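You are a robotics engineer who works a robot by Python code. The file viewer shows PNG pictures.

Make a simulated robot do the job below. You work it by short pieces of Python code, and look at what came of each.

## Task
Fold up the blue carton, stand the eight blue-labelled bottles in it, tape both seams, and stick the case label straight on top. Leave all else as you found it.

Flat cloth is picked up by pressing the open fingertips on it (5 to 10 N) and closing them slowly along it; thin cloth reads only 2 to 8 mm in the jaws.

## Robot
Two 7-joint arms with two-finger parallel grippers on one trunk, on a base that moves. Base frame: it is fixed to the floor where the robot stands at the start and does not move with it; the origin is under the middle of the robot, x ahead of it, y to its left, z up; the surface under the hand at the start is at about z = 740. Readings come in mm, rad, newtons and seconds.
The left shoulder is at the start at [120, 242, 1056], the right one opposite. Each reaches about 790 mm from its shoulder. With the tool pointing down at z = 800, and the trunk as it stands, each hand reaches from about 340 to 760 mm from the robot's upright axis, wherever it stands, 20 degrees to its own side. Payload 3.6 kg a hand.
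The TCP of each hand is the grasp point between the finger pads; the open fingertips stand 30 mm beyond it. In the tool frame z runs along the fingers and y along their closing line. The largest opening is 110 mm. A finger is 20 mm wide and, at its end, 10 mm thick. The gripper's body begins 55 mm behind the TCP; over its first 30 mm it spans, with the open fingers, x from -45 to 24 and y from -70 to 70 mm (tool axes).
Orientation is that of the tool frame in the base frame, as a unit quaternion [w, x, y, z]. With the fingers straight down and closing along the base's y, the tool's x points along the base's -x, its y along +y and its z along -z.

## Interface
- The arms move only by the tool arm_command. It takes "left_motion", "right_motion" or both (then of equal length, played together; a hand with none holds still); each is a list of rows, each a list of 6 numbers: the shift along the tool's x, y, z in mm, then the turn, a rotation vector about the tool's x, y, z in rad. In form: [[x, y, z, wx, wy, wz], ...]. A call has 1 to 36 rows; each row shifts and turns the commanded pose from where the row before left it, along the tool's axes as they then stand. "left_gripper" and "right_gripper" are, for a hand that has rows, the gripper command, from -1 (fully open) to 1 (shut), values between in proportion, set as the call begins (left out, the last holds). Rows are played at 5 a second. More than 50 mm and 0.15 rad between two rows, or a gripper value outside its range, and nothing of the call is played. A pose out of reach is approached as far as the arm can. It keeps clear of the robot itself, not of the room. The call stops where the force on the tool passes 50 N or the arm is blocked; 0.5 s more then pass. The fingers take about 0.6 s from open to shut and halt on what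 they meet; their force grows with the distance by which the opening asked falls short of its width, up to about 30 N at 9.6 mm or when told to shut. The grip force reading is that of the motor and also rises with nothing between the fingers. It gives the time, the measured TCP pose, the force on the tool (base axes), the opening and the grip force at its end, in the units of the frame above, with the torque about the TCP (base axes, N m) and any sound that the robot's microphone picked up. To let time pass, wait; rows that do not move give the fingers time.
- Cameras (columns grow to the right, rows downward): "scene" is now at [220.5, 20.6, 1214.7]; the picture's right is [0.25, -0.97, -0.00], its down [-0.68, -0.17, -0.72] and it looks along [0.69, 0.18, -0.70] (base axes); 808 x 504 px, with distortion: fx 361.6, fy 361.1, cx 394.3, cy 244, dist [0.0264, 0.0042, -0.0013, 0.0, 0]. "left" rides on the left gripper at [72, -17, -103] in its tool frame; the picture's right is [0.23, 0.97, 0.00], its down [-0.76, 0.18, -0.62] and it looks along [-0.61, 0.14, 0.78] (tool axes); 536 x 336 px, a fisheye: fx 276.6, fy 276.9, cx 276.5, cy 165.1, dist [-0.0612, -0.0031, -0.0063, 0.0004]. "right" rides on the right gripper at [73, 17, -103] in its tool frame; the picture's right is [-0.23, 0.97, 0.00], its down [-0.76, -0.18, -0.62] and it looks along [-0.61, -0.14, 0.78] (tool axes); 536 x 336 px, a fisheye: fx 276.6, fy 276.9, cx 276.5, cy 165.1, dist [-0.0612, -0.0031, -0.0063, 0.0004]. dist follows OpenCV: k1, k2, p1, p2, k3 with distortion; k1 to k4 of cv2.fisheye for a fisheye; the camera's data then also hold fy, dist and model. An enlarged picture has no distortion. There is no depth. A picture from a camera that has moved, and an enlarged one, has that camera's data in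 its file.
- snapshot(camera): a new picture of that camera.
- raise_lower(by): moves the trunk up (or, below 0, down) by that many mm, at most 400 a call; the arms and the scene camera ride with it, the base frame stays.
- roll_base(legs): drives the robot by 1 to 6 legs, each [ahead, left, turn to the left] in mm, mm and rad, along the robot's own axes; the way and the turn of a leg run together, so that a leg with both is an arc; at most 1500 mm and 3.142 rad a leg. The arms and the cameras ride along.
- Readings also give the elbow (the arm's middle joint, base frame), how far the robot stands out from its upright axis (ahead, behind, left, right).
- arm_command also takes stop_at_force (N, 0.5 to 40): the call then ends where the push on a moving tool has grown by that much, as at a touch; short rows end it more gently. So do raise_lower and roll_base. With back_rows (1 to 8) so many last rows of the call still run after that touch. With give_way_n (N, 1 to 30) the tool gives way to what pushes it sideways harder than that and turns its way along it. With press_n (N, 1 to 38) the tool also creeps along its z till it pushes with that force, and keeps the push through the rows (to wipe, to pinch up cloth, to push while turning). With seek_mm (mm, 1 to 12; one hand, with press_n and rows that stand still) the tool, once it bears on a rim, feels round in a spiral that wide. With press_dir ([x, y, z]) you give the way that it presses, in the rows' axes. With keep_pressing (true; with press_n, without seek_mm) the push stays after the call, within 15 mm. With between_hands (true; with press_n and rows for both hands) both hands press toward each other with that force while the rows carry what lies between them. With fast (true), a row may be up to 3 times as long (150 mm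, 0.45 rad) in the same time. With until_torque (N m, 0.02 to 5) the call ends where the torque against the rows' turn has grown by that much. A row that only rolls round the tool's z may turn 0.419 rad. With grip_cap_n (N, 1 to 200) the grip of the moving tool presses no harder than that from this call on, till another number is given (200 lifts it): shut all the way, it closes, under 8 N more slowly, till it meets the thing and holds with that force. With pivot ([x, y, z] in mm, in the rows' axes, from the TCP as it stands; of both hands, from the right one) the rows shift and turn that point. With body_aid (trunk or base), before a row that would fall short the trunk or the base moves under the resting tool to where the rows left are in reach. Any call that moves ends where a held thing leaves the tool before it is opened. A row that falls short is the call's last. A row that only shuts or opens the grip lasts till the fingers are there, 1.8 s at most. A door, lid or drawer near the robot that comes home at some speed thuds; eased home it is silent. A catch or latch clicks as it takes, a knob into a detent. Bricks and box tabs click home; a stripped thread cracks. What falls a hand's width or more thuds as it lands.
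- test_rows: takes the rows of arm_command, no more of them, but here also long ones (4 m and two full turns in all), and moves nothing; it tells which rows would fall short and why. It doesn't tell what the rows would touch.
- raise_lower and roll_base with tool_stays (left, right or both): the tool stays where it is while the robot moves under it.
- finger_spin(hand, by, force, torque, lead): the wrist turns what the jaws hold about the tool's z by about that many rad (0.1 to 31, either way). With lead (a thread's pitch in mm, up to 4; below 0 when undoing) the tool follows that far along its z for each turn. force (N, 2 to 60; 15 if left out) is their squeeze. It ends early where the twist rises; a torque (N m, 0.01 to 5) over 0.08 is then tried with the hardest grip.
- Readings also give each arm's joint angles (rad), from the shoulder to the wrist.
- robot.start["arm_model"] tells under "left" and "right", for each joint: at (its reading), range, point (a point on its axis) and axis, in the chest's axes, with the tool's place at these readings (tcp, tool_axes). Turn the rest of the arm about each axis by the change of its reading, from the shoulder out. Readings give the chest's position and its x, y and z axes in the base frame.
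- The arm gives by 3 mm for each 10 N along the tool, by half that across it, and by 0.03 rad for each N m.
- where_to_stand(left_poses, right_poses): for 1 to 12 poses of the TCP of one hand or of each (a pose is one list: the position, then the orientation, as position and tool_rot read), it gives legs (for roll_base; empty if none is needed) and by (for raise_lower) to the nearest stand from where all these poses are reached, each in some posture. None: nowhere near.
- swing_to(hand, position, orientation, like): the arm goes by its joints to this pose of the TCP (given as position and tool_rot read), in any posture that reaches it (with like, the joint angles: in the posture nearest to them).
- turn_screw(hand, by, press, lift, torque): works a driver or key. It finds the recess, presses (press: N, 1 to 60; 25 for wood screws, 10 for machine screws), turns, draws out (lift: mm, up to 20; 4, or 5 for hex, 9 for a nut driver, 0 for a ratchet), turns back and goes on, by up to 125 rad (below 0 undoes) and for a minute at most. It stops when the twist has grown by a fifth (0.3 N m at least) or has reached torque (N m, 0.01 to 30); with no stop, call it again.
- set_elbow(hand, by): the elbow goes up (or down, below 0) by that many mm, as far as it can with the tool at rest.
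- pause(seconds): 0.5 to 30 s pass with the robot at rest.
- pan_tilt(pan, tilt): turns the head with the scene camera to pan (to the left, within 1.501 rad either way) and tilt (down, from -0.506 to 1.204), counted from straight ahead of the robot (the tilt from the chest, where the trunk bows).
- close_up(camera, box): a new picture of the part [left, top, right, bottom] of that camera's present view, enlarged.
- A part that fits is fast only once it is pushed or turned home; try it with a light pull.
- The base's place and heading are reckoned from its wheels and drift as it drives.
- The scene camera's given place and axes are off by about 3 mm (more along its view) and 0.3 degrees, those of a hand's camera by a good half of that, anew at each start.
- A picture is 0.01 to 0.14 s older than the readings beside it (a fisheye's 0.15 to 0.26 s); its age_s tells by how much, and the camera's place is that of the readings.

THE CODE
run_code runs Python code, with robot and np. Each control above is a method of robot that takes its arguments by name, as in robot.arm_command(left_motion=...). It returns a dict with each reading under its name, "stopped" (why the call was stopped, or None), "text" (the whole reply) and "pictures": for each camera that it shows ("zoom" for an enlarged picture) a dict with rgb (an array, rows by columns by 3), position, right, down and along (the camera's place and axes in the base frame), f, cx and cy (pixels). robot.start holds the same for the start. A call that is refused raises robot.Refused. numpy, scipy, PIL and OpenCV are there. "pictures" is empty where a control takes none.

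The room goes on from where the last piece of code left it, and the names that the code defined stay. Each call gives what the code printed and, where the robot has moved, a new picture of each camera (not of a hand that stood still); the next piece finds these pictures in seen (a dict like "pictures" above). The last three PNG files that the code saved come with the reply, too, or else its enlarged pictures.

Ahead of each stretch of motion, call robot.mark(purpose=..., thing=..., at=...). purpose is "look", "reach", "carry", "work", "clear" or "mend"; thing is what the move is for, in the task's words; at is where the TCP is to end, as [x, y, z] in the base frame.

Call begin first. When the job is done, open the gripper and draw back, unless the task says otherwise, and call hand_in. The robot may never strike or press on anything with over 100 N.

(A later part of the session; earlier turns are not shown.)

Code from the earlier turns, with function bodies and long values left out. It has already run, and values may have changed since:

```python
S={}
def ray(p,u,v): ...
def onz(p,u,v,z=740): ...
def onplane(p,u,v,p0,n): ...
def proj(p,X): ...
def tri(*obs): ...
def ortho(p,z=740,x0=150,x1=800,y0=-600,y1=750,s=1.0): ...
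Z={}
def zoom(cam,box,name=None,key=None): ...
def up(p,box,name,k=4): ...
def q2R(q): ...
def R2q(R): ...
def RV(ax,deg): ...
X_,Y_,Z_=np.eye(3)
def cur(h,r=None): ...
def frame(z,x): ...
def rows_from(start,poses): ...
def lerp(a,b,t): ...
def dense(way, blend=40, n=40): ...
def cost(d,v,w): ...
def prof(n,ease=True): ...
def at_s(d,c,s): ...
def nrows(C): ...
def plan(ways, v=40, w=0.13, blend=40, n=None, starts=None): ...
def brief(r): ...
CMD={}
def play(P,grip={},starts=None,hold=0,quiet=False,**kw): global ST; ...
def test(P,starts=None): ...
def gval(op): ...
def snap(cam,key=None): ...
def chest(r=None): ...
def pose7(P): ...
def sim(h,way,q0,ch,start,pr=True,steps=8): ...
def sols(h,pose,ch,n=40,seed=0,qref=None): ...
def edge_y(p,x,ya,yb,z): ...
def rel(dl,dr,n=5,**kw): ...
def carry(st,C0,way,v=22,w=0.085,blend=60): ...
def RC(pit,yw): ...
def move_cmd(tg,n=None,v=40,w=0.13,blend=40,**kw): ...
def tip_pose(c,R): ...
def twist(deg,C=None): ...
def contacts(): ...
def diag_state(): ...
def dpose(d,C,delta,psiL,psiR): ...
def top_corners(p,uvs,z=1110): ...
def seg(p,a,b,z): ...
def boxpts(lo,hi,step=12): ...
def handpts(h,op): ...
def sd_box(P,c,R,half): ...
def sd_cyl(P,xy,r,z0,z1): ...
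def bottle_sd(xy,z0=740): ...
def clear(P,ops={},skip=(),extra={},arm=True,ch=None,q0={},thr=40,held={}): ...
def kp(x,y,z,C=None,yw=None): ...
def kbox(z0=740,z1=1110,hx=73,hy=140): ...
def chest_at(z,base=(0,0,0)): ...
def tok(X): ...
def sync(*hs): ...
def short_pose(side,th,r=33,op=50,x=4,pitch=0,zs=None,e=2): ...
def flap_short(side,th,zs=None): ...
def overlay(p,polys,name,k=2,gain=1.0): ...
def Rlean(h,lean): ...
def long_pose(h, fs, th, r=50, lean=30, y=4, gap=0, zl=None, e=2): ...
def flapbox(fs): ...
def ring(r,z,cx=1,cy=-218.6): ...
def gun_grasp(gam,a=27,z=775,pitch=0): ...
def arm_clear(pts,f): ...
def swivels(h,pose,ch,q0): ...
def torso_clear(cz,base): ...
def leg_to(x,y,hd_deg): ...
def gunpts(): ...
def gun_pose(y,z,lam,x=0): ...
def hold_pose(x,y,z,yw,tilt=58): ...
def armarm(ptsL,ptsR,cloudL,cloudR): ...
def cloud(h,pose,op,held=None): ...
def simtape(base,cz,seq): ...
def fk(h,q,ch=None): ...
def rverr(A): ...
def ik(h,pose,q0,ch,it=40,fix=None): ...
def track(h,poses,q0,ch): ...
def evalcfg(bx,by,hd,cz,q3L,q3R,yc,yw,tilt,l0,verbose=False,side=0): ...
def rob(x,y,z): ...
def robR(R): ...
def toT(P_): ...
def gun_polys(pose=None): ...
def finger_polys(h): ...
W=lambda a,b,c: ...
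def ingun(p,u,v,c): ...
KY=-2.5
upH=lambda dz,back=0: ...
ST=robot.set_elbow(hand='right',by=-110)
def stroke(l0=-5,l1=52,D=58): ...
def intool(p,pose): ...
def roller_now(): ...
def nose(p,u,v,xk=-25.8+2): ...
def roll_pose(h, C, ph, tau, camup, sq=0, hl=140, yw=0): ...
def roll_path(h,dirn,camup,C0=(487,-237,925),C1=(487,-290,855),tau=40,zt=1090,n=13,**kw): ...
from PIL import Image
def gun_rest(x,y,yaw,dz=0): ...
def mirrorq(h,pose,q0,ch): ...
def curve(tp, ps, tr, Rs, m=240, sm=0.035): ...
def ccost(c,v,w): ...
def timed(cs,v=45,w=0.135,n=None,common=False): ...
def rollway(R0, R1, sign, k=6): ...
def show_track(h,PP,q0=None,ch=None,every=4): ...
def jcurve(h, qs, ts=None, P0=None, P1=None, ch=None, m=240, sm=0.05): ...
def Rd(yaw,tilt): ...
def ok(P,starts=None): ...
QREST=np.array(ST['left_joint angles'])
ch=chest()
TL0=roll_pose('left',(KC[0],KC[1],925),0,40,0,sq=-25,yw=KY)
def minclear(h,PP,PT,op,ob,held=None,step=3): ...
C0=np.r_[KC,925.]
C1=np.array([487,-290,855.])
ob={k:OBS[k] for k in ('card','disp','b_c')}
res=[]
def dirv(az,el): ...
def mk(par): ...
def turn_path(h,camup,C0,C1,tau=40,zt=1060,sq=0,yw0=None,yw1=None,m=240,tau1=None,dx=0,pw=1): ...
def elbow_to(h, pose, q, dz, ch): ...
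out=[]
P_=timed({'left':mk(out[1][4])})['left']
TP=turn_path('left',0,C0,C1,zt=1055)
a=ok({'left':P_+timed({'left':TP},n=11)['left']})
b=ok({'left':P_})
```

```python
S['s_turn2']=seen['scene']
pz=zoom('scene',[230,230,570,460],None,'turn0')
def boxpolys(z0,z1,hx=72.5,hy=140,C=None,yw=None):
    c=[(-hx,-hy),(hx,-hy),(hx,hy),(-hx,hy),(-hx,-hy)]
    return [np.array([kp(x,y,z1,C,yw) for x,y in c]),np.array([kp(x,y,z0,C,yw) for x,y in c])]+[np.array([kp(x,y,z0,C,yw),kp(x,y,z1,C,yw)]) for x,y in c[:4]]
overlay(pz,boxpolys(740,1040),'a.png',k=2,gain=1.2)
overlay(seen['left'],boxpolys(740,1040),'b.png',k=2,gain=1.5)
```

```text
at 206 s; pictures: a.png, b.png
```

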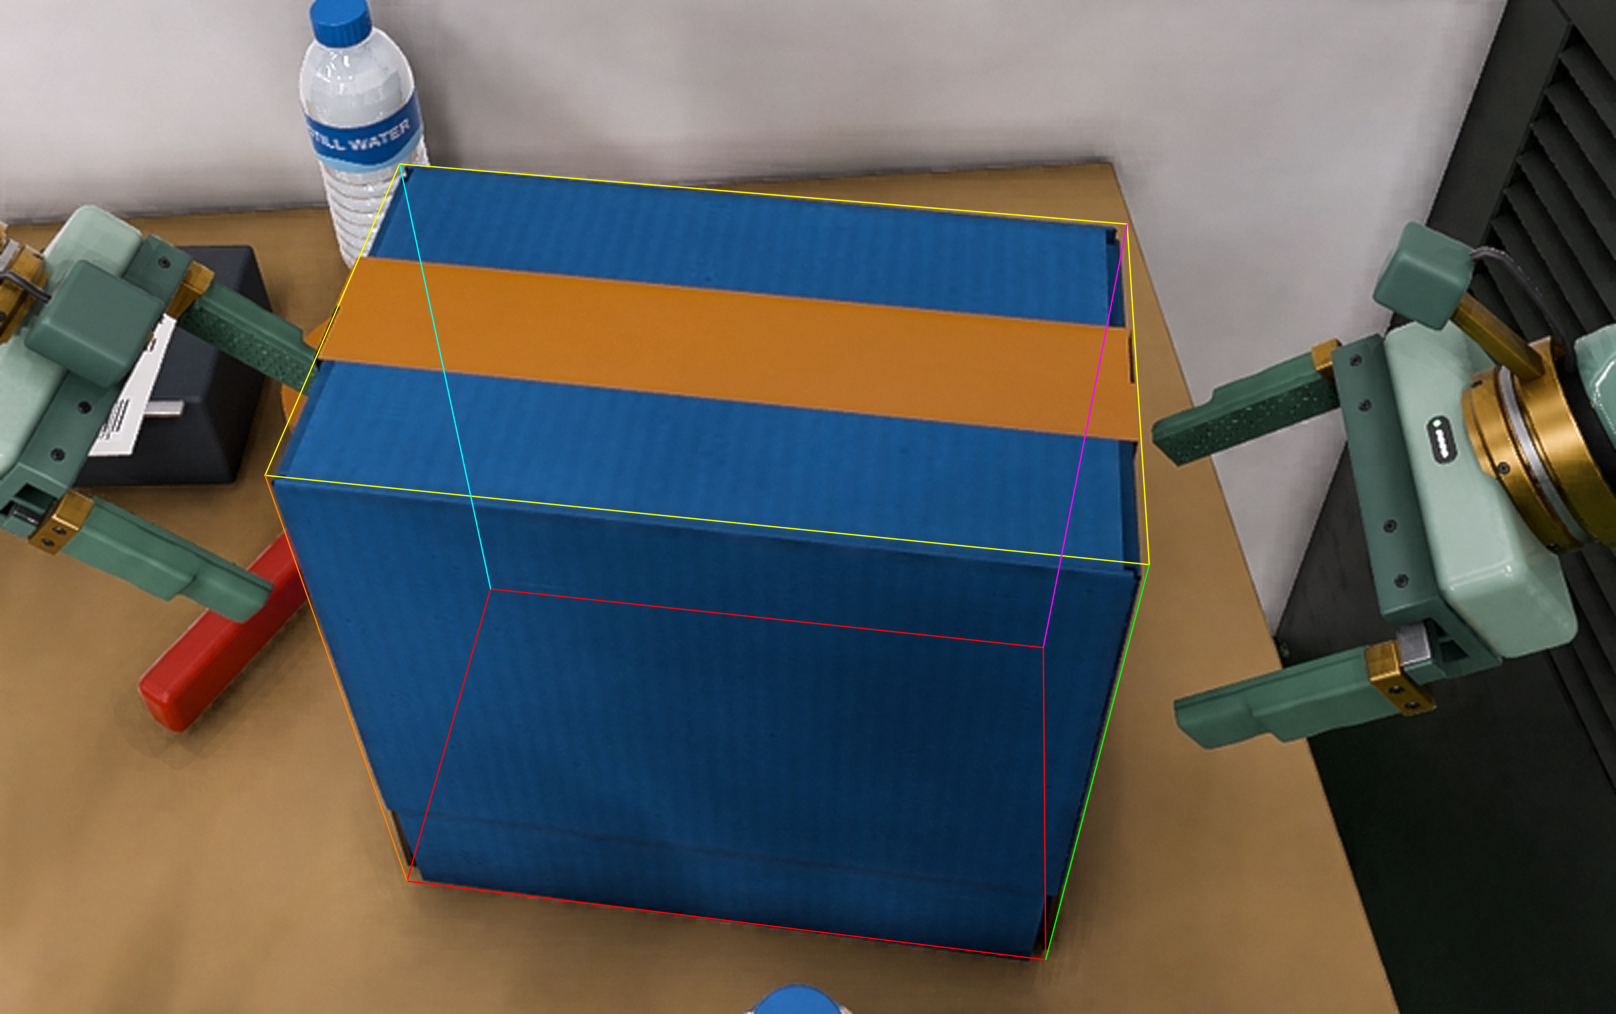

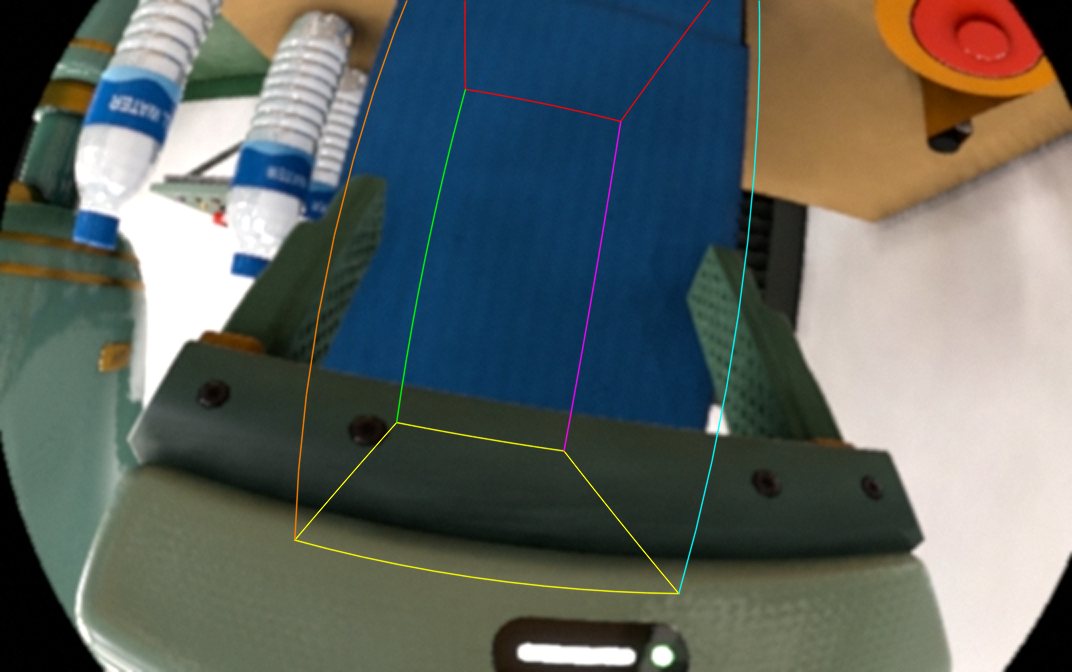

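```python
sync()
C0=kp(-2,0,925)
tg={'left':[roll_pose('left',C0,0,40,0,sq=4,yw=KY)],'right':[roll_pose('right',C0,0,40,1,sq=4,yw=KY)]}
robot.mark(purpose='reach',thing='blue carton (both end walls)',at=tg['right'][0][0].tolist())
r=move_cmd(tg,n=6,grip={'right':gval(90)},hold=2)
print({h:CMD[h][0] for h in CMD})
```

```text
left [494.9, -70.8, 943.6] z [-0.034, -0.758, -0.652] x [0.03, 0.65, -0.76] F [1.1, 14.1, 2.2] T [0.13, 0.06, -0.16] op 90.1 gf 0.8 elb [306.8, 168.1, 1266.9]
right [477.8, -406.4, 942.9] z [0.036, 0.756, -0.654] x [0.03, 0.65, 0.76] F [-1.5, -15.5, -1.4] T [-0.21, 0.07, 0.14] op 89.8 gf 0.1 elb [184.2, -503.7, 1054.7]
stopped: None ["left joints allow a turn about the tool's z of: [4.189, -2.269]", "right joints allow a turn about the tool's z of: [0.524, -5.236]"]
{'left': array([492.31, -73.35, 944.28]), 'right': array([ 477.99, -401.28,  944.28])}
at 208 s; pictures: scene, right, left
```

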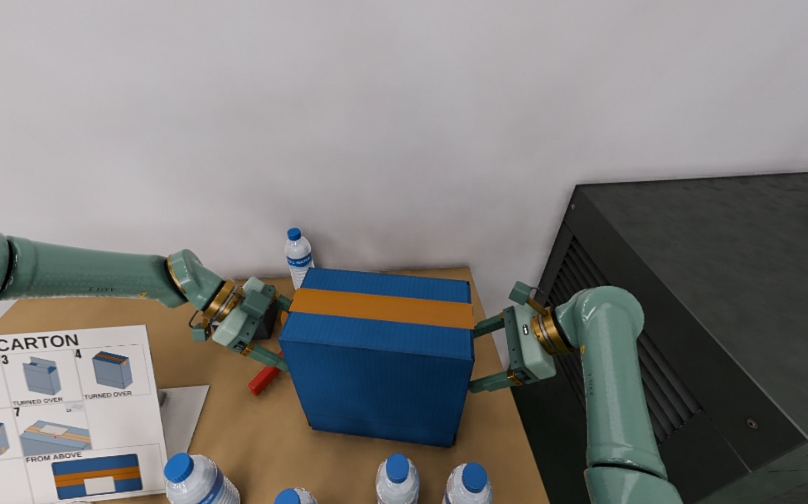

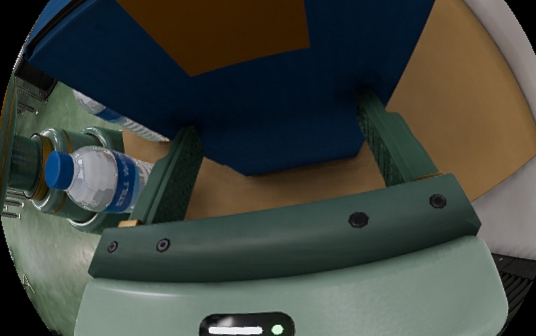

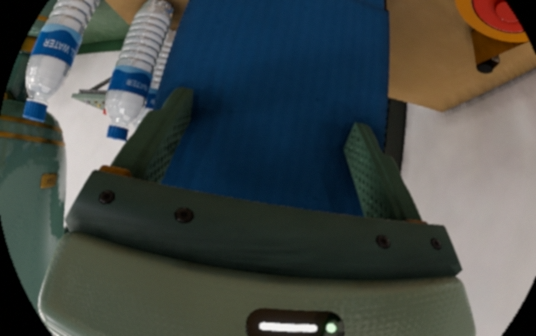

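```python
C1=np.array([490,-290,855.])
cs={'left':turn_path('left',0,C0,C1+[0,0,8],zt=1055,sq=4),'right':turn_path('right',1,C0,C1+[0,0,8],zt=1055,sq=4)}
k=int(np.argmin([abs(c[1][2,2]) +(i<60)+(i>180) for i,c in enumerate(cs['left'])])); print(k)
P1=timed({h:cs[h][:k+1] for h in cs},v=35,w=0.115,common=True); P2=timed({h:cs[h][k:] for h in cs},v=35,w=0.115,common=True)
print(len(P1['left']),len(P2['left']))
st={h:CMD[h] for h in cs}
if ok({h:P1[h]+P2[h] for h in cs},starts=st) and ok(P1,starts=st):
    robot.mark(purpose='work',thing='blue carton (turn it over)',at=cs['right'][-1][0].tolist())
    r=play(P1,starts=st)
    print(ST['left_joint angles'],ST['right_joint angles'],{h:CMD[h][0] for h in CMD})
```

```text
115
18 19
TEST: every row is in reach
TEST: every row is in reach
left [498.5, -122.3, 1050.5] z [-0.047, -0.999, 0.006] x [1.0, -0.05, 0.0] F [0.6, 10.8, 0.5] T [-0.22, 0.11, -0.13] op 90.1 gf 0.2 elb [275.1, 172.0, 1192.7]
right [481.1, -461.6, 1052.6] z [0.052, 0.999, -0.005] x [-1.0, 0.05, -0.01] F [0.4, -10.6, -1.7] T [-0.1, -0.13, -0.19] op 89.9 gf 0.7 elb [198.0, -555.6, 1064.9]
stopped: None ["left joints allow a turn about the tool's z of: [2.269, -4.363]", "right joints allow a turn about the tool's z of: [2.618, -4.189]"]
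[0.937, 1.021, -1.396, 1.337, -0.407, 1.363, -0.93] [0.651, -0.042, 0.222, 1.056, 2.32, -2.379, 0.946] {'left': array([ 497.33, -123.86, 1053.16]), 'right': array([ 482.85, -455.61, 1053.16])}
at 212 s; pictures: scene, right, left
```

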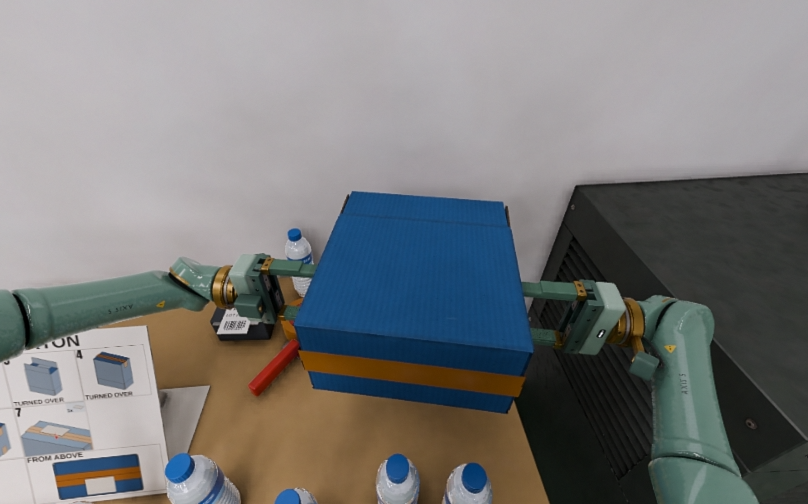

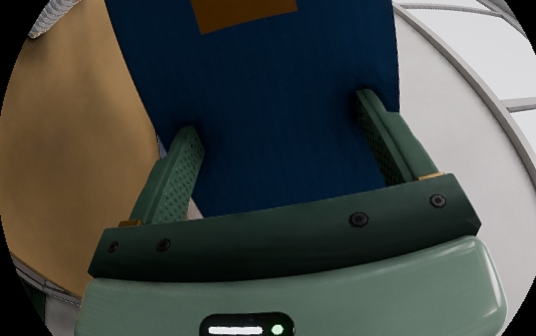

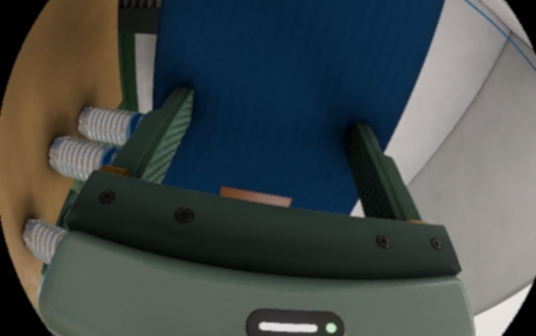

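```python
n_=RV(Z_,KY)@Y_; Cm=(cur('left')[0]+cur('right')[0])/2; Rk=RV(Z_,KY)
for h,uvs,sd in (('left',[(220,186),(292,198)],1),('right',[(202,33),(297,10)],-1)):
    for uv in uvs: print(h,Rk.T@(onplane(seen[h],*uv,Cm+sd*139*n_,n_)-Cm))
for uv in [(296,327),(533,353)]: print(Rk.T@(onz(seen['scene'],*uv,Cm[2]+72)-Cm))
st={h:CMD[h] for h in cs}
if ok(P2,starts=st):
    robot.mark(purpose='work',thing='blue carton (turn it over)',at=cs['right'][-1][0].tolist())
    r=play(P2,starts=st)
    print(ST['left_joint angles'],ST['right_joint angles'],{h:CMD[h][0] for h in CMD})
```

```text
left [-59.59 139.   -24.82]
left [-59.7  139.    25.84]
right [ -57.03 -139.    -24.86]
right [ -56.82 -139.     22.47]
[-115.18  139.13   72.  ]
[-118.56 -132.44   72.  ]
TEST: every row is in reach
left [498.4, -122.2, 882.4] z [-0.043, -0.754, -0.655] x [-0.03, -0.65, 0.76] F [-0.7, 13.3, -0.6] T [0.18, -0.02, -0.3] op 90.7 gf 0.3 elb [290.6, 138.8, 1164.2]
right [481.6, -459.6, 881.5] z [0.04, 0.764, -0.645] x [-0.03, -0.64, -0.76] F [-0.6, -12.4, -1.2] T [-0.16, -0.04, -0.03] op 89.8 gf 0.7 elb [195.7, -558.7, 1061.6]
stopped: None ["left joints allow a turn about the tool's z of: [1.047, -5.585]", "right joints allow a turn about the tool's z of: [4.189, -1.92]"]
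[0.894, 0.876, -1.419, 1.251, -1.1, 0.962, -1.944] [0.639, -0.003, -0.023, 0.89, 1.496, -1.93, -1.094] {'left': array([ 497.16, -126.03,  882.28]), 'right': array([ 482.84, -453.97,  882.28])}
at 216 s; pictures: scene, right, left
```

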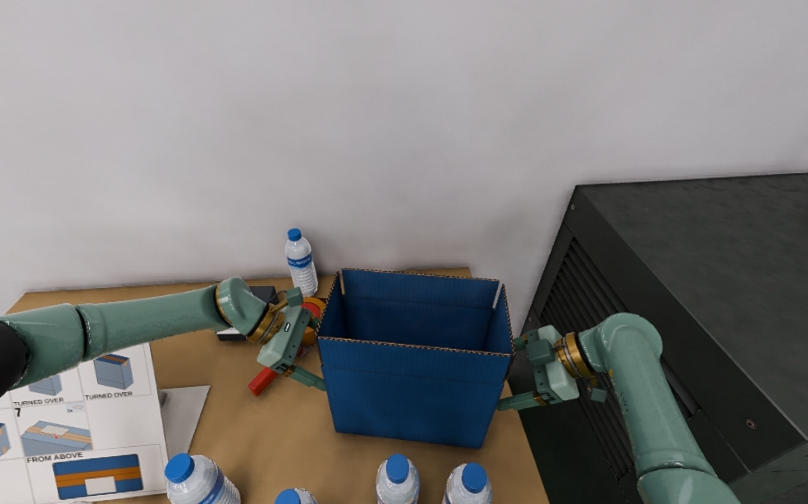

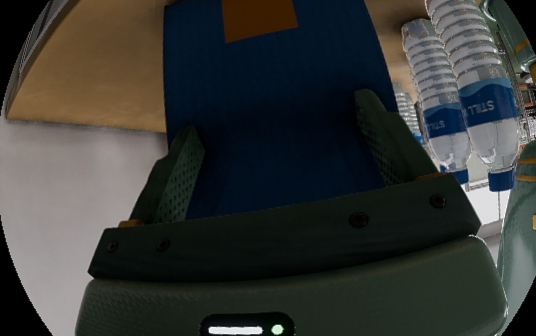

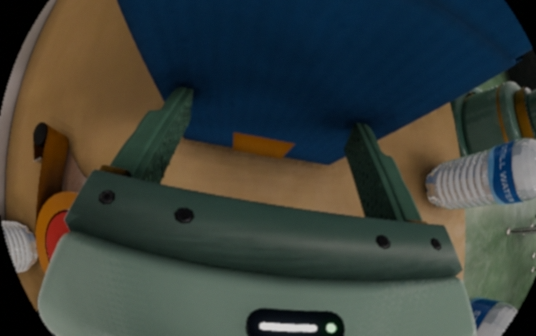

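```python
Cm=(cur('left')[0]+cur('right')[0])/2
zs=[onplane(seen['left'],*uv,Cm+139*n_,n_)[2] for uv in [(234,147),(286,156),(336,163)]]
pz=zoom('scene',[300,250,540,460],'a.png','turn1')
zs2=[onplane(seen['scene'],*uv,Cm-72*Rk[:,0],Rk[:,0])[2] for uv in [(336,432),(481,448)]]
print(zs,zs2)
dz=float(np.clip(np.mean(zs+zs2)-740+0.5,4,9)); print(dz)
robot.mark(purpose='carry',thing='blue carton (set it down on its taped bottom)',at=(CMD['right'][0]-[0,0,dz]).tolist())
r=move_cmd({h:[(CMD[h][0]-[0,0,dz],CMD[h][1])] for h in ('left','right')},n=3,hold=2)
```

```text
[np.float64(747.5631145502587), np.float64(749.7155186142543), np.float64(759.8160805433102)] [np.float64(730.971277919586), np.float64(740.8488537195636)]
6.2829690693945395
left [497.5, -122.8, 877.4] z [-0.036, -0.758, -0.652] x [-0.03, -0.65, 0.76] F [-0.7, 10.9, 3.2] T [0.02, 0.28, -0.49] op 90.7 gf 0.9 elb [289.1, 134.5, 1156.3]
right [482.9, -459.8, 879.5] z [0.042, 0.766, -0.641] x [-0.03, -0.64, -0.77] F [-3.2, -11.0, 7.5] T [0.09, -0.05, -0.06] op 89.8 gf 0.1 elb [197.5, -561.8, 1067.0]
stopped: None ["left joints allow a turn about the tool's z of: [1.047, -5.585]", "right joints allow a turn about the tool's z of: [4.189, -1.745]"]
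at 217 s; pictures: scene, right, left, a.png
```

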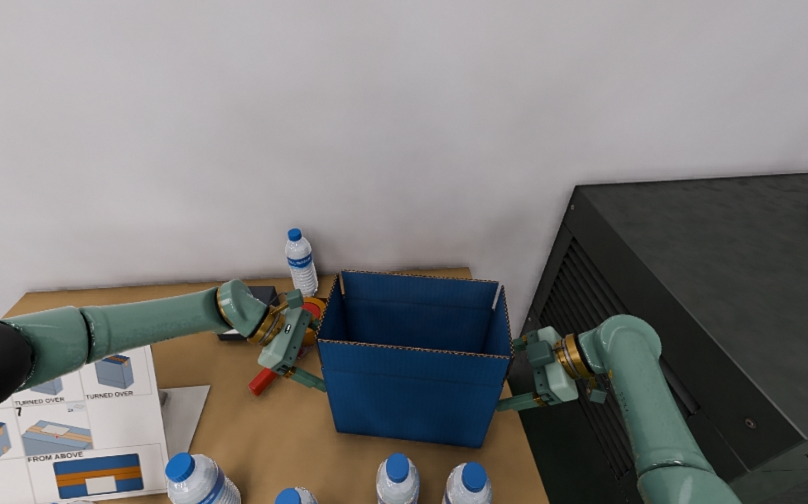

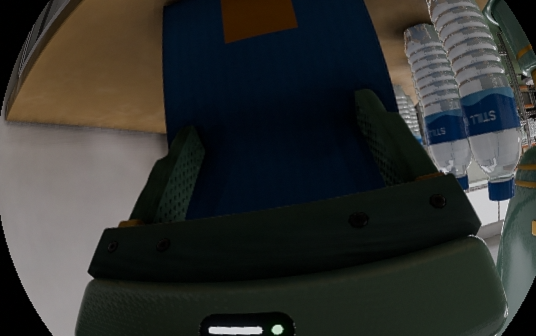

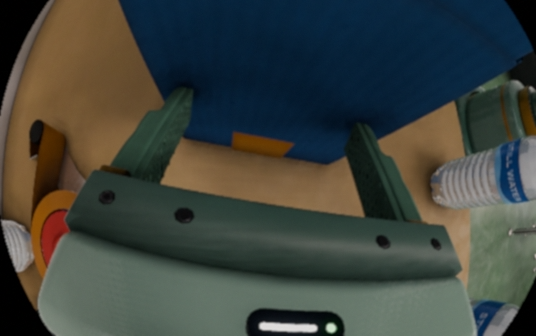

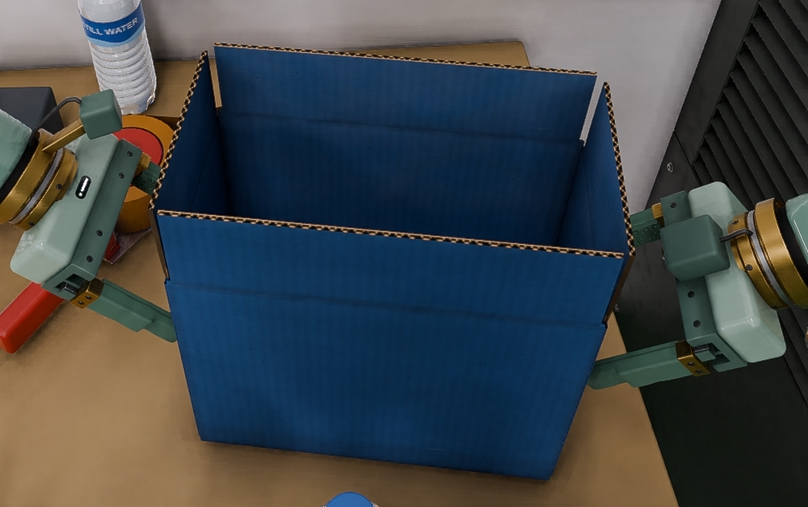

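```python
pz=zoom('scene',[300,250,540,460],None,'turn2')
up(pz,(130,20,660,290),'a.png',3)
pb=zoom('scene',[270,220,330,300],'b.png','farb')
```

```text
at 217 s; pictures: a.png, b.png
```

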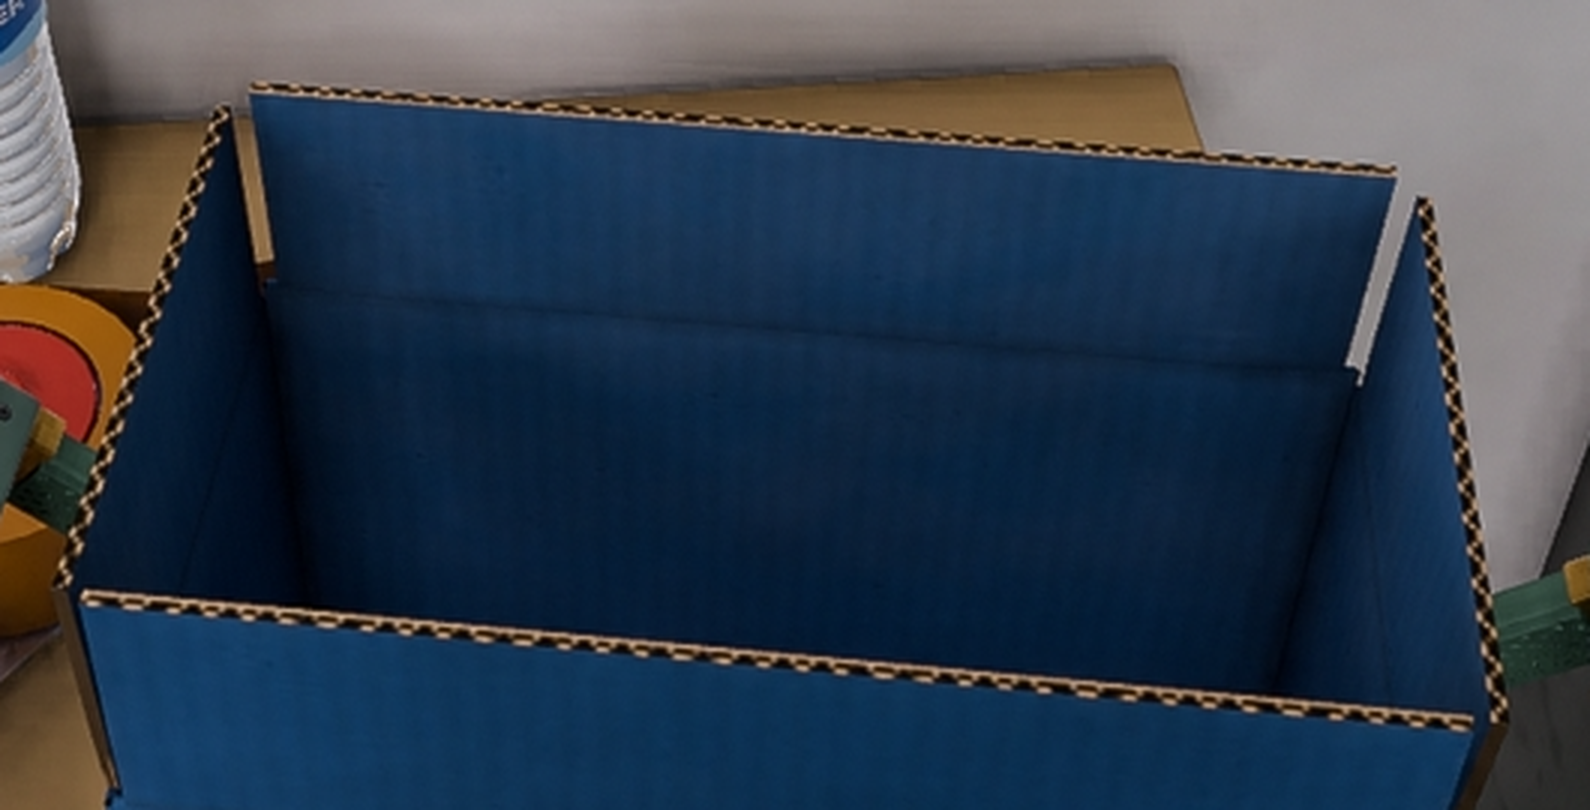

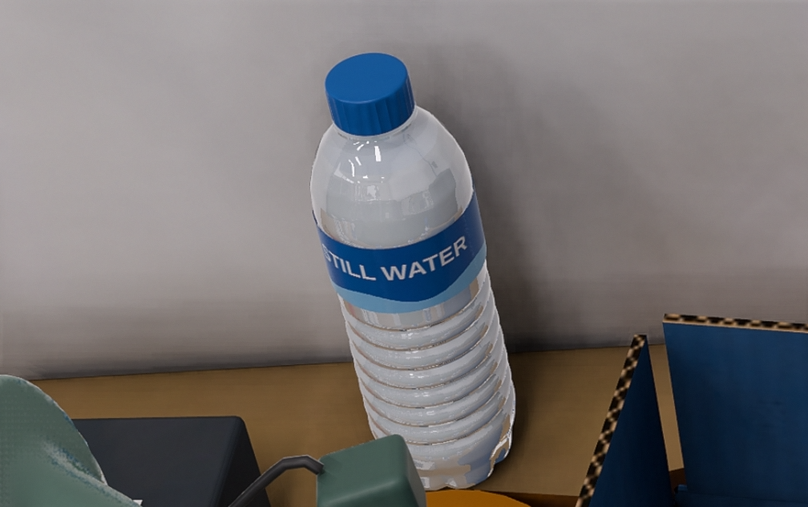

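```python
def U(u,v,box=(130,20),k=3): return (box[0]+(u+0.5)/k-0.5, box[1]+(v+0.5)/k-0.5)
pz=Z['turn2']
for zt in (1040,1043):
    FL,FR,NL,NR=[onz(pz,*U(*uv),zt) for uv in [(251,88),(1396,172),(81,597),(1472,722)]]
    SLf,SLn,SRf,SRn=[onz(pz,*U(*uv),zt-3) for uv in [(224,106),(62,587),(1423,199),(1498,721)]]
    print(zt,FL,FR,NL,NR,SLf,SLn,SRf,SRn)
    print(' long',np.linalg.norm(FL-FR),np.linalg.norm(NL-NR),'across',np.linalg.norm((FL+FR-NL-NR)/2),'short',np.linalg.norm(SLf-SLn),np.linalg.norm(SRf-SRn),'along',np.linalg.norm((SLf+SLn-SRf-SRn)/2))
    print(' centre',(FL+FR+NL+NR)/4,(SLf+SLn+SRf+SRn)/4,'yaw',np.degrees(np.arctan2(*(FL-FR+NL-NR)[[1,0]]))-90,np.degrees(np.arctan2(*(SLf-SLn+SRf-SRn)[[1,0]])))
pb=Z['farb']; c=onz(pb,366,77,946); print('cap',c)
for (a,b) in [((325,84),(408,71)),((318,225),(476,193))]:
    da=ray(pb,*a)[1]; db=ray(pb,*b)[1]; dm=(da+db)/np.linalg.norm(da+db); o=pb['position']
    t=np.linalg.norm(c[:2]-o[:2])/np.linalg.norm(dm[:2]); print('dia',2*t*np.sin(np.arccos(da@db)/2),'z',(o+t*dm)[2])
d=(c-pb['position']); d[2]=0; d/=np.linalg.norm(d)
print('cap lower edge', onplane(pb,373,136,c-15*d,d))
```

```text
1040 [ 562.82 -159.67 1040.  ] [ 554.63 -425.07 1040.  ] [ 420.32 -152.71 1040.  ] [ 411.95 -418.32 1040.  ] [ 559.38 -153.59 1037.  ] [ 424.37 -147.54 1037.  ] [ 549.46 -430.92 1037.  ] [ 414.5  -424.17 1037.  ]
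 long 265.52054336372214 265.7437149600355 across 142.7553218440524 short 135.14244251858705 135.13246933608454 along 277.15556455041497
 centre [ 487.43 -288.94 1040.  ] [ 486.93 -289.06 1037.  ] yaw -1.785716668166927 -2.713144021831954
1043 [ 559.79 -160.52 1043.  ] [ 551.66 -424.09 1043.  ] [ 418.28 -153.61 1043.  ] [ 409.97 -417.39 1043.  ] [ 556.4  -154.48 1040.  ] [ 422.32 -148.47 1040.  ] [ 546.55 -429.9  1040.  ] [ 412.51 -423.21 1040.  ]
 long 263.68936720259296 263.91099968444905 across 141.7708023830589 short 134.21680935065143 134.20690447761822 along 275.25723876582305
 centre [ 484.93 -288.9  1043.  ] [ 484.45 -289.01 1040.  ] yaw -1.7857166681669128 -2.71314402183195
cap [776.24   1.14 946.  ]
dia 30.26007998559209 z 945.723021009855
dia 60.995346031452925 z 880.1147950321541
cap lower edge [761.59  -2.8  929.78]
at 217 s; pictures: none, as the robot has not moved
```

```python
KC=np.array([487.2,-289.0]); KY=-2.2; ZH=967.5   # ZH: hinge height of the short flaps
def end_pose(h,yk,z,tau,camup,x=0):
    # fingertip line at (x, +-yk, z); tool leans out, tau below level
    sd=1 if h=='left' else -1; t=np.radians(tau)
    zz=np.array([0,-sd*np.cos(t),-np.sin(t)]); xx=np.array([0,-sd*np.sin(t),np.cos(t)])*(1 if camup else -1)
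    R=RV(Z_,KY)@frame(zz,xx); return (kp(x,sd*yk,z)-30*R[:,2],R)
def flare_pose(h,th,camup,r=44,tau=72):
    t=np.radians(th); ta=np.radians(tau)
    e=np.array([138.5+r*np.sin(t)-1.5*np.cos(t),ZH+r*np.cos(t)+1.5*np.sin(t)])   # contact: outer lower edge of the tips
    tip=e-8*np.array([np.sin(ta),-np.cos(ta)])
    return end_pose(h,tip[0],tip[1],tau,camup)
CU={'left':1,'right':0}
def carton_sd(zl=1041,zs=1038,flare=0):
    R=RV(Z_,KY); parts=[(kp(s*71.3,0,(740+zl)/2),R,np.array([1.5,138,(zl-740)/2])) for s in (1,-1)]
    parts+=[(kp(0,s*138.5,(740+ZH)/2),R,np.array([72,1.5,(ZH-740)/2])) for s in (1,-1)]
    t=np.radians(flare)
    parts+=[(kp(0,s*(138.5+35*np.sin(t)),ZH+35*np.cos(t)),R@RV(X_,-s*flare),np.array([67.5,1.5,35.3])) for s in (1,-1)]
    return lambda P_: np.min([sd_box(P_,c,R_,hf) for c,R_,hf in parts],axis=0)
cs={}
for h in ('left','right'):
    W_=[CMD[h],end_pose(h,163,872,40,CU[h]),end_pose(h,165,1000,60,CU[h]),end_pose(h,158,1066,70,CU[h]),end_pose(h,112,1066,72,CU[h]),end_pose(h,110,1016,72,CU[h])]
    ts=[0,0.1,0.45,0.65,0.82,1]
    cs[h]=curve(ts,[w[0] for w in W_],ts,[w[1] for w in W_],sm=0.03)
P=timed(cs,v=36,common=True); st={h:CMD[h] for h in cs}
for h in P: show_track(h,P[h],every=5)
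clear({h:P[h][1:] for h in P},extra={'carton':carton_sd()},thr=40)
cf={h:[P[h][-1]]+[flare_pose(h,th,CU[h]) for th in range(0,91,15)] for h in P}
clear(cf,extra={'carton':carton_sd(flare=90)},thr=40)
ok({h:P[h]+cf[h] for h in P},starts=st)
```

```text
left rows 11 E0 margin 0.69 maxstep 0.22
   0 [ 0.88  0.89 -1.4   1.25 -1.08  0.98 -1.98] [ 284.  141. 1163.]
   5 [ 1.44  1.08 -1.63  1.77 -1.66  1.19 -1.2 ] [ 297.  176. 1273.]
   10 [ 1.52  0.88 -1.69  1.79 -1.88  1.32 -0.93] [ 340.  127. 1281.]
right rows 11 E0 margin 0.25 maxstep 0.21
   0 [ 0.66  0.   -0.02  0.87  1.51 -1.95 -1.1 ] [ 196. -564. 1066.]
   5 [ 0.77  0.1  -0.31  1.45  1.83 -2.52 -0.14] [ 216. -589. 1089.]
   10 [ 0.82 -0.01 -0.47  1.43  1.72 -2.57  0.02] [ 234. -554. 1101.]
left q end [1.52, 0.88, -1.69, 1.79, -1.88, 1.32, -0.93] ik err 0.2 rows 10
right q end [0.82, -0.01, -0.47, 1.43, 1.72, -2.57, 0.02] ik err 0.1 rows 10
hand-hand 157 at 9
   ('left', 'fing', 'carton') (9.0, 9)
   ('right', 'fing', 'carton') (9.0, 9)
left q end [1.52, 1.0, -1.83, 1.74, -1.79, 1.17, -1.08] ik err 0.2 rows 8
right q end [0.7, -0.02, -0.24, 1.41, 1.56, -2.61, -0.22] ik err 0.2 rows 8
hand-hand 157 at 0
   ('left', 'fing', 'carton') (-0.6, 7)
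   ('right', 'fing', 'carton') (-0.6, 7)
TEST: every row is in reach
at 217 s; pictures: scene
```

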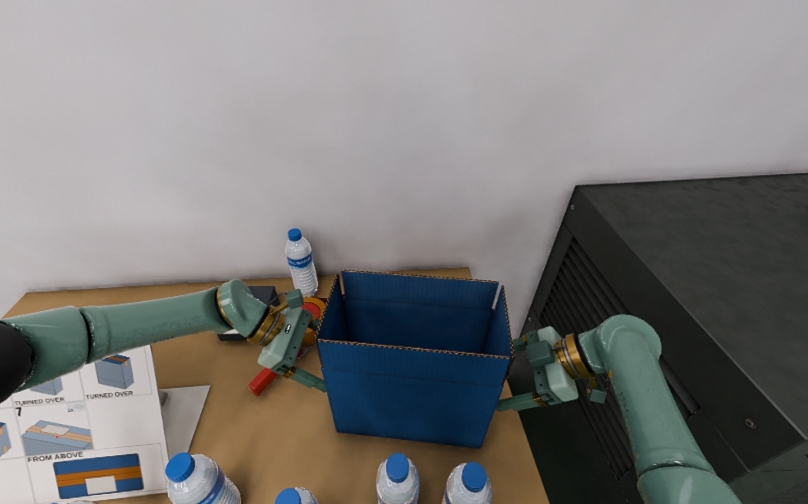

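```python
P=timed(cs,v=25,common=True)
print([tok(p[0]+30*p[1][:,2]).round().tolist() for p in P['left']])
if ok(P,starts=st):
    robot.mark(purpose='reach',thing='blue carton (end flaps, to open them outward)',at=P['right'][-1][0].tolist())
    r=play(P,starts=st,grip={'left':gval(78),'right':gval(78)})
    print({h:CMD[h][0] for h in CMD})
```

```text
[[2.0, 149.0, 863.0], [0.0, 161.0, 876.0], [0.0, 163.0, 898.0], [-0.0, 163.0, 920.0], [-0.0, 164.0, 943.0], [-0.0, 164.0, 965.0], [-0.0, 165.0, 987.0], [0.0, 164.0, 1010.0], [-0.0, 162.0, 1032.0], [-0.0, 159.0, 1054.0], [-0.0, 142.0, 1066.0], [-0.0, 120.0, 1065.0], [-0.0, 111.0, 1045.0], [-0.0, 110.0, 1027.0], [-0.0, 110.0, 1016.0]]
TEST: every row is in reach
left [494.5, -173.0, 1043.3] z [-0.011, -0.307, -0.952] x [-0.03, -0.95, 0.31] F [0.9, -0.2, -0.1] T [-0.01, 0.01, 0.02] op 78.5 gf 0.0 elb [344.7, 123.6, 1281.7]
right [483.8, -410.9, 1043.8] z [0.02, 0.314, -0.949] x [-0.04, -0.95, -0.31] F [0.1, -0.2, 0.6] T [0.01, 0.0, 0.01] op 78.2 gf 0.2 elb [240.6, -592.5, 1117.9]
stopped: None ["left joints allow a turn about the tool's z of: [2.094, -4.538]", "right joints allow a turn about the tool's z of: [3.142, -2.967]"]
{'left': array([ 491.78, -169.82, 1044.53]), 'right': array([ 482.62, -408.18, 1044.53])}
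at 220 s; pictures: scene, right, left
```

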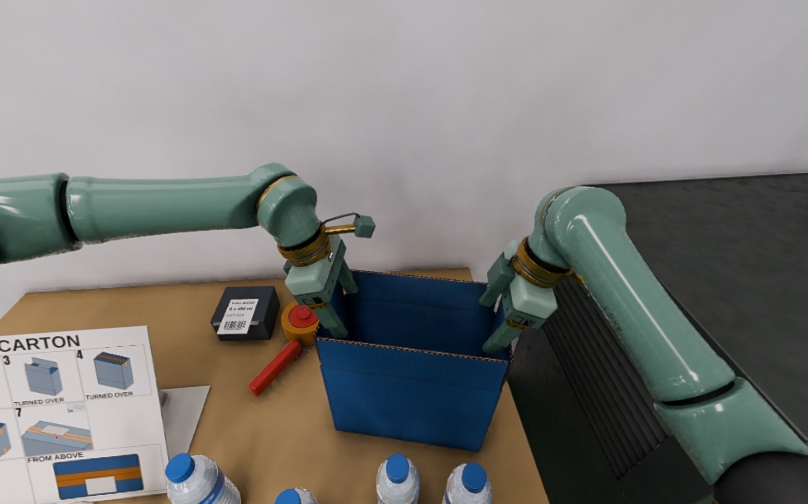

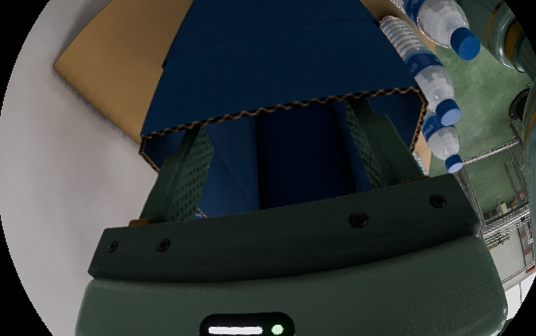

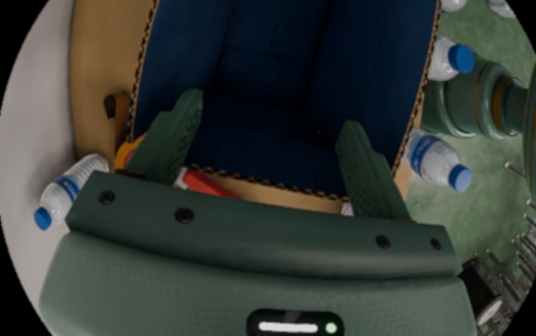

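```python
pz=zoom('scene',[300,250,540,460],None,'turn3')
overlay(pz,boxpolys(740,1040,hx=71.3,hy=138.5),'a.png',k=2,gain=1.3)
sync()
cs={}
for h in ('left','right'):
    W_=[CMD[h]]+[flare_pose(h,th,CU[h]) for th in np.linspace(8,86,14)]
    ts=np.r_[0,np.linspace(0.22,1,14)]
    cs[h]=curve(ts,[w[0] for w in W_],ts,[w[1] for w in W_],sm=0.02)
P=timed(cs,v=10,common=True); print(len(P['left']))
if ok(P):
    robot.mark(purpose='work',thing='blue carton (bend the end flaps outward)',at=P['right'][-1][0].tolist())
    r=play(P)
    print({h:CMD[h][0] for h in CMD})
```

```text
11
TEST: every row is in reach
left [491.5, -103.8, 1005.1] z [-0.013, -0.311, -0.95] x [-0.04, -0.95, 0.31] F [-0.4, -1.7, 3.1] T [-0.08, 0.0, 0.02] op 78.3 gf 0.0 elb [308.9, 163.1, 1270.4]
right [478.9, -472.8, 1006.8] z [0.012, 0.304, -0.952] x [-0.04, -0.95, -0.3] F [1.2, 0.9, 4.1] T [0.05, -0.01, -0.01] op 78.1 gf 0.0 elb [215.4, -618.8, 1098.4]
stopped: None ["left joints allow a turn about the tool's z of: [1.92, -4.189]", "right joints allow a turn about the tool's z of: [3.316, -2.793]"]
{'left': array([ 494.26, -105.19, 1003.07]), 'right': array([ 480.14, -472.81, 1003.07])}
at 223 s; pictures: scene, right, left, a.png
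```

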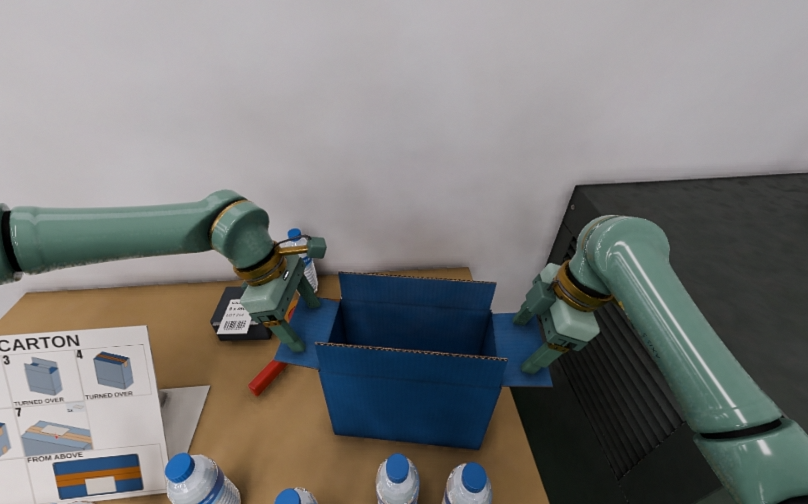

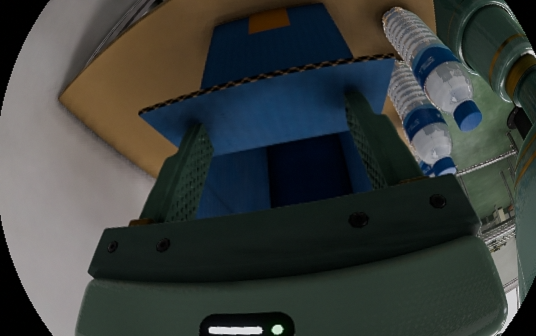

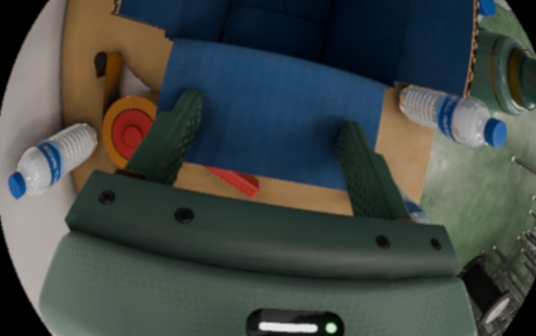

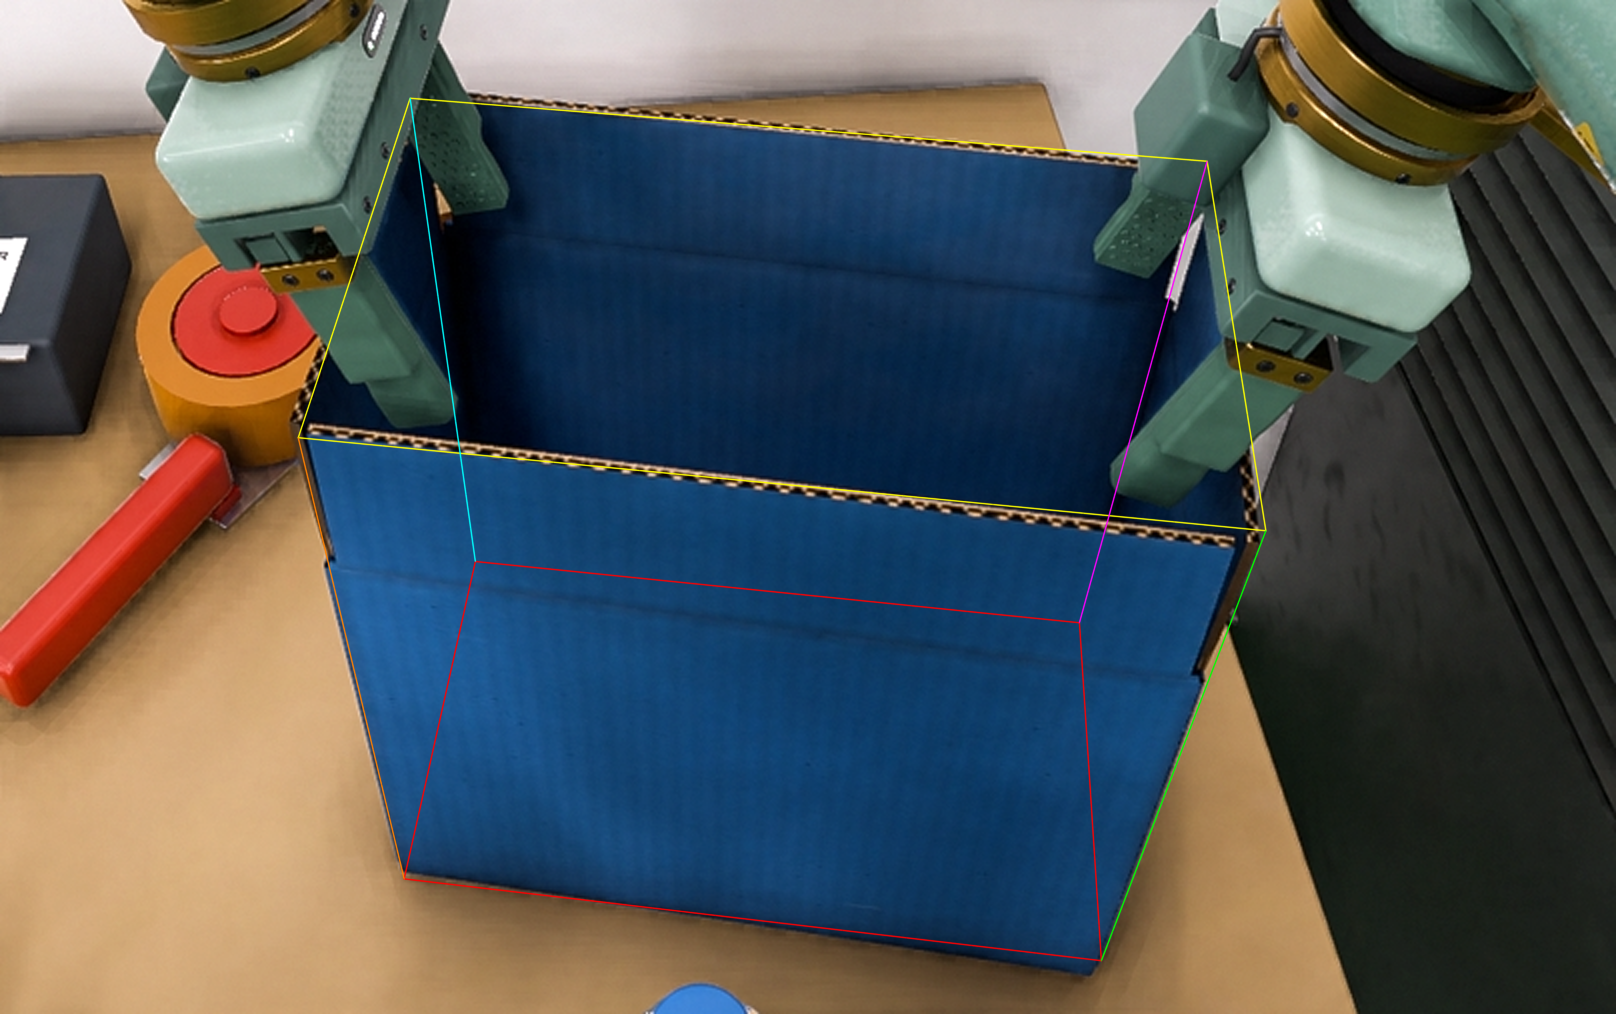

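```python
robot.mark(purpose='look',thing='the bottles',at=cur('right')[0].tolist())
ST=robot.pan_tilt(pan=0.55,tilt=1.02)
p=snap('scene','bot1'); Image.fromarray(p['rgb']).resize((1616,1008),Image.LANCZOS).save('a.png')
print(p['position'],ST['robot x, y, heading'])
```

```text
[ 104.7 -264.  1450.3] [2.7, -283.7, -0.179]
at 224 s; pictures: scene, a.png
```

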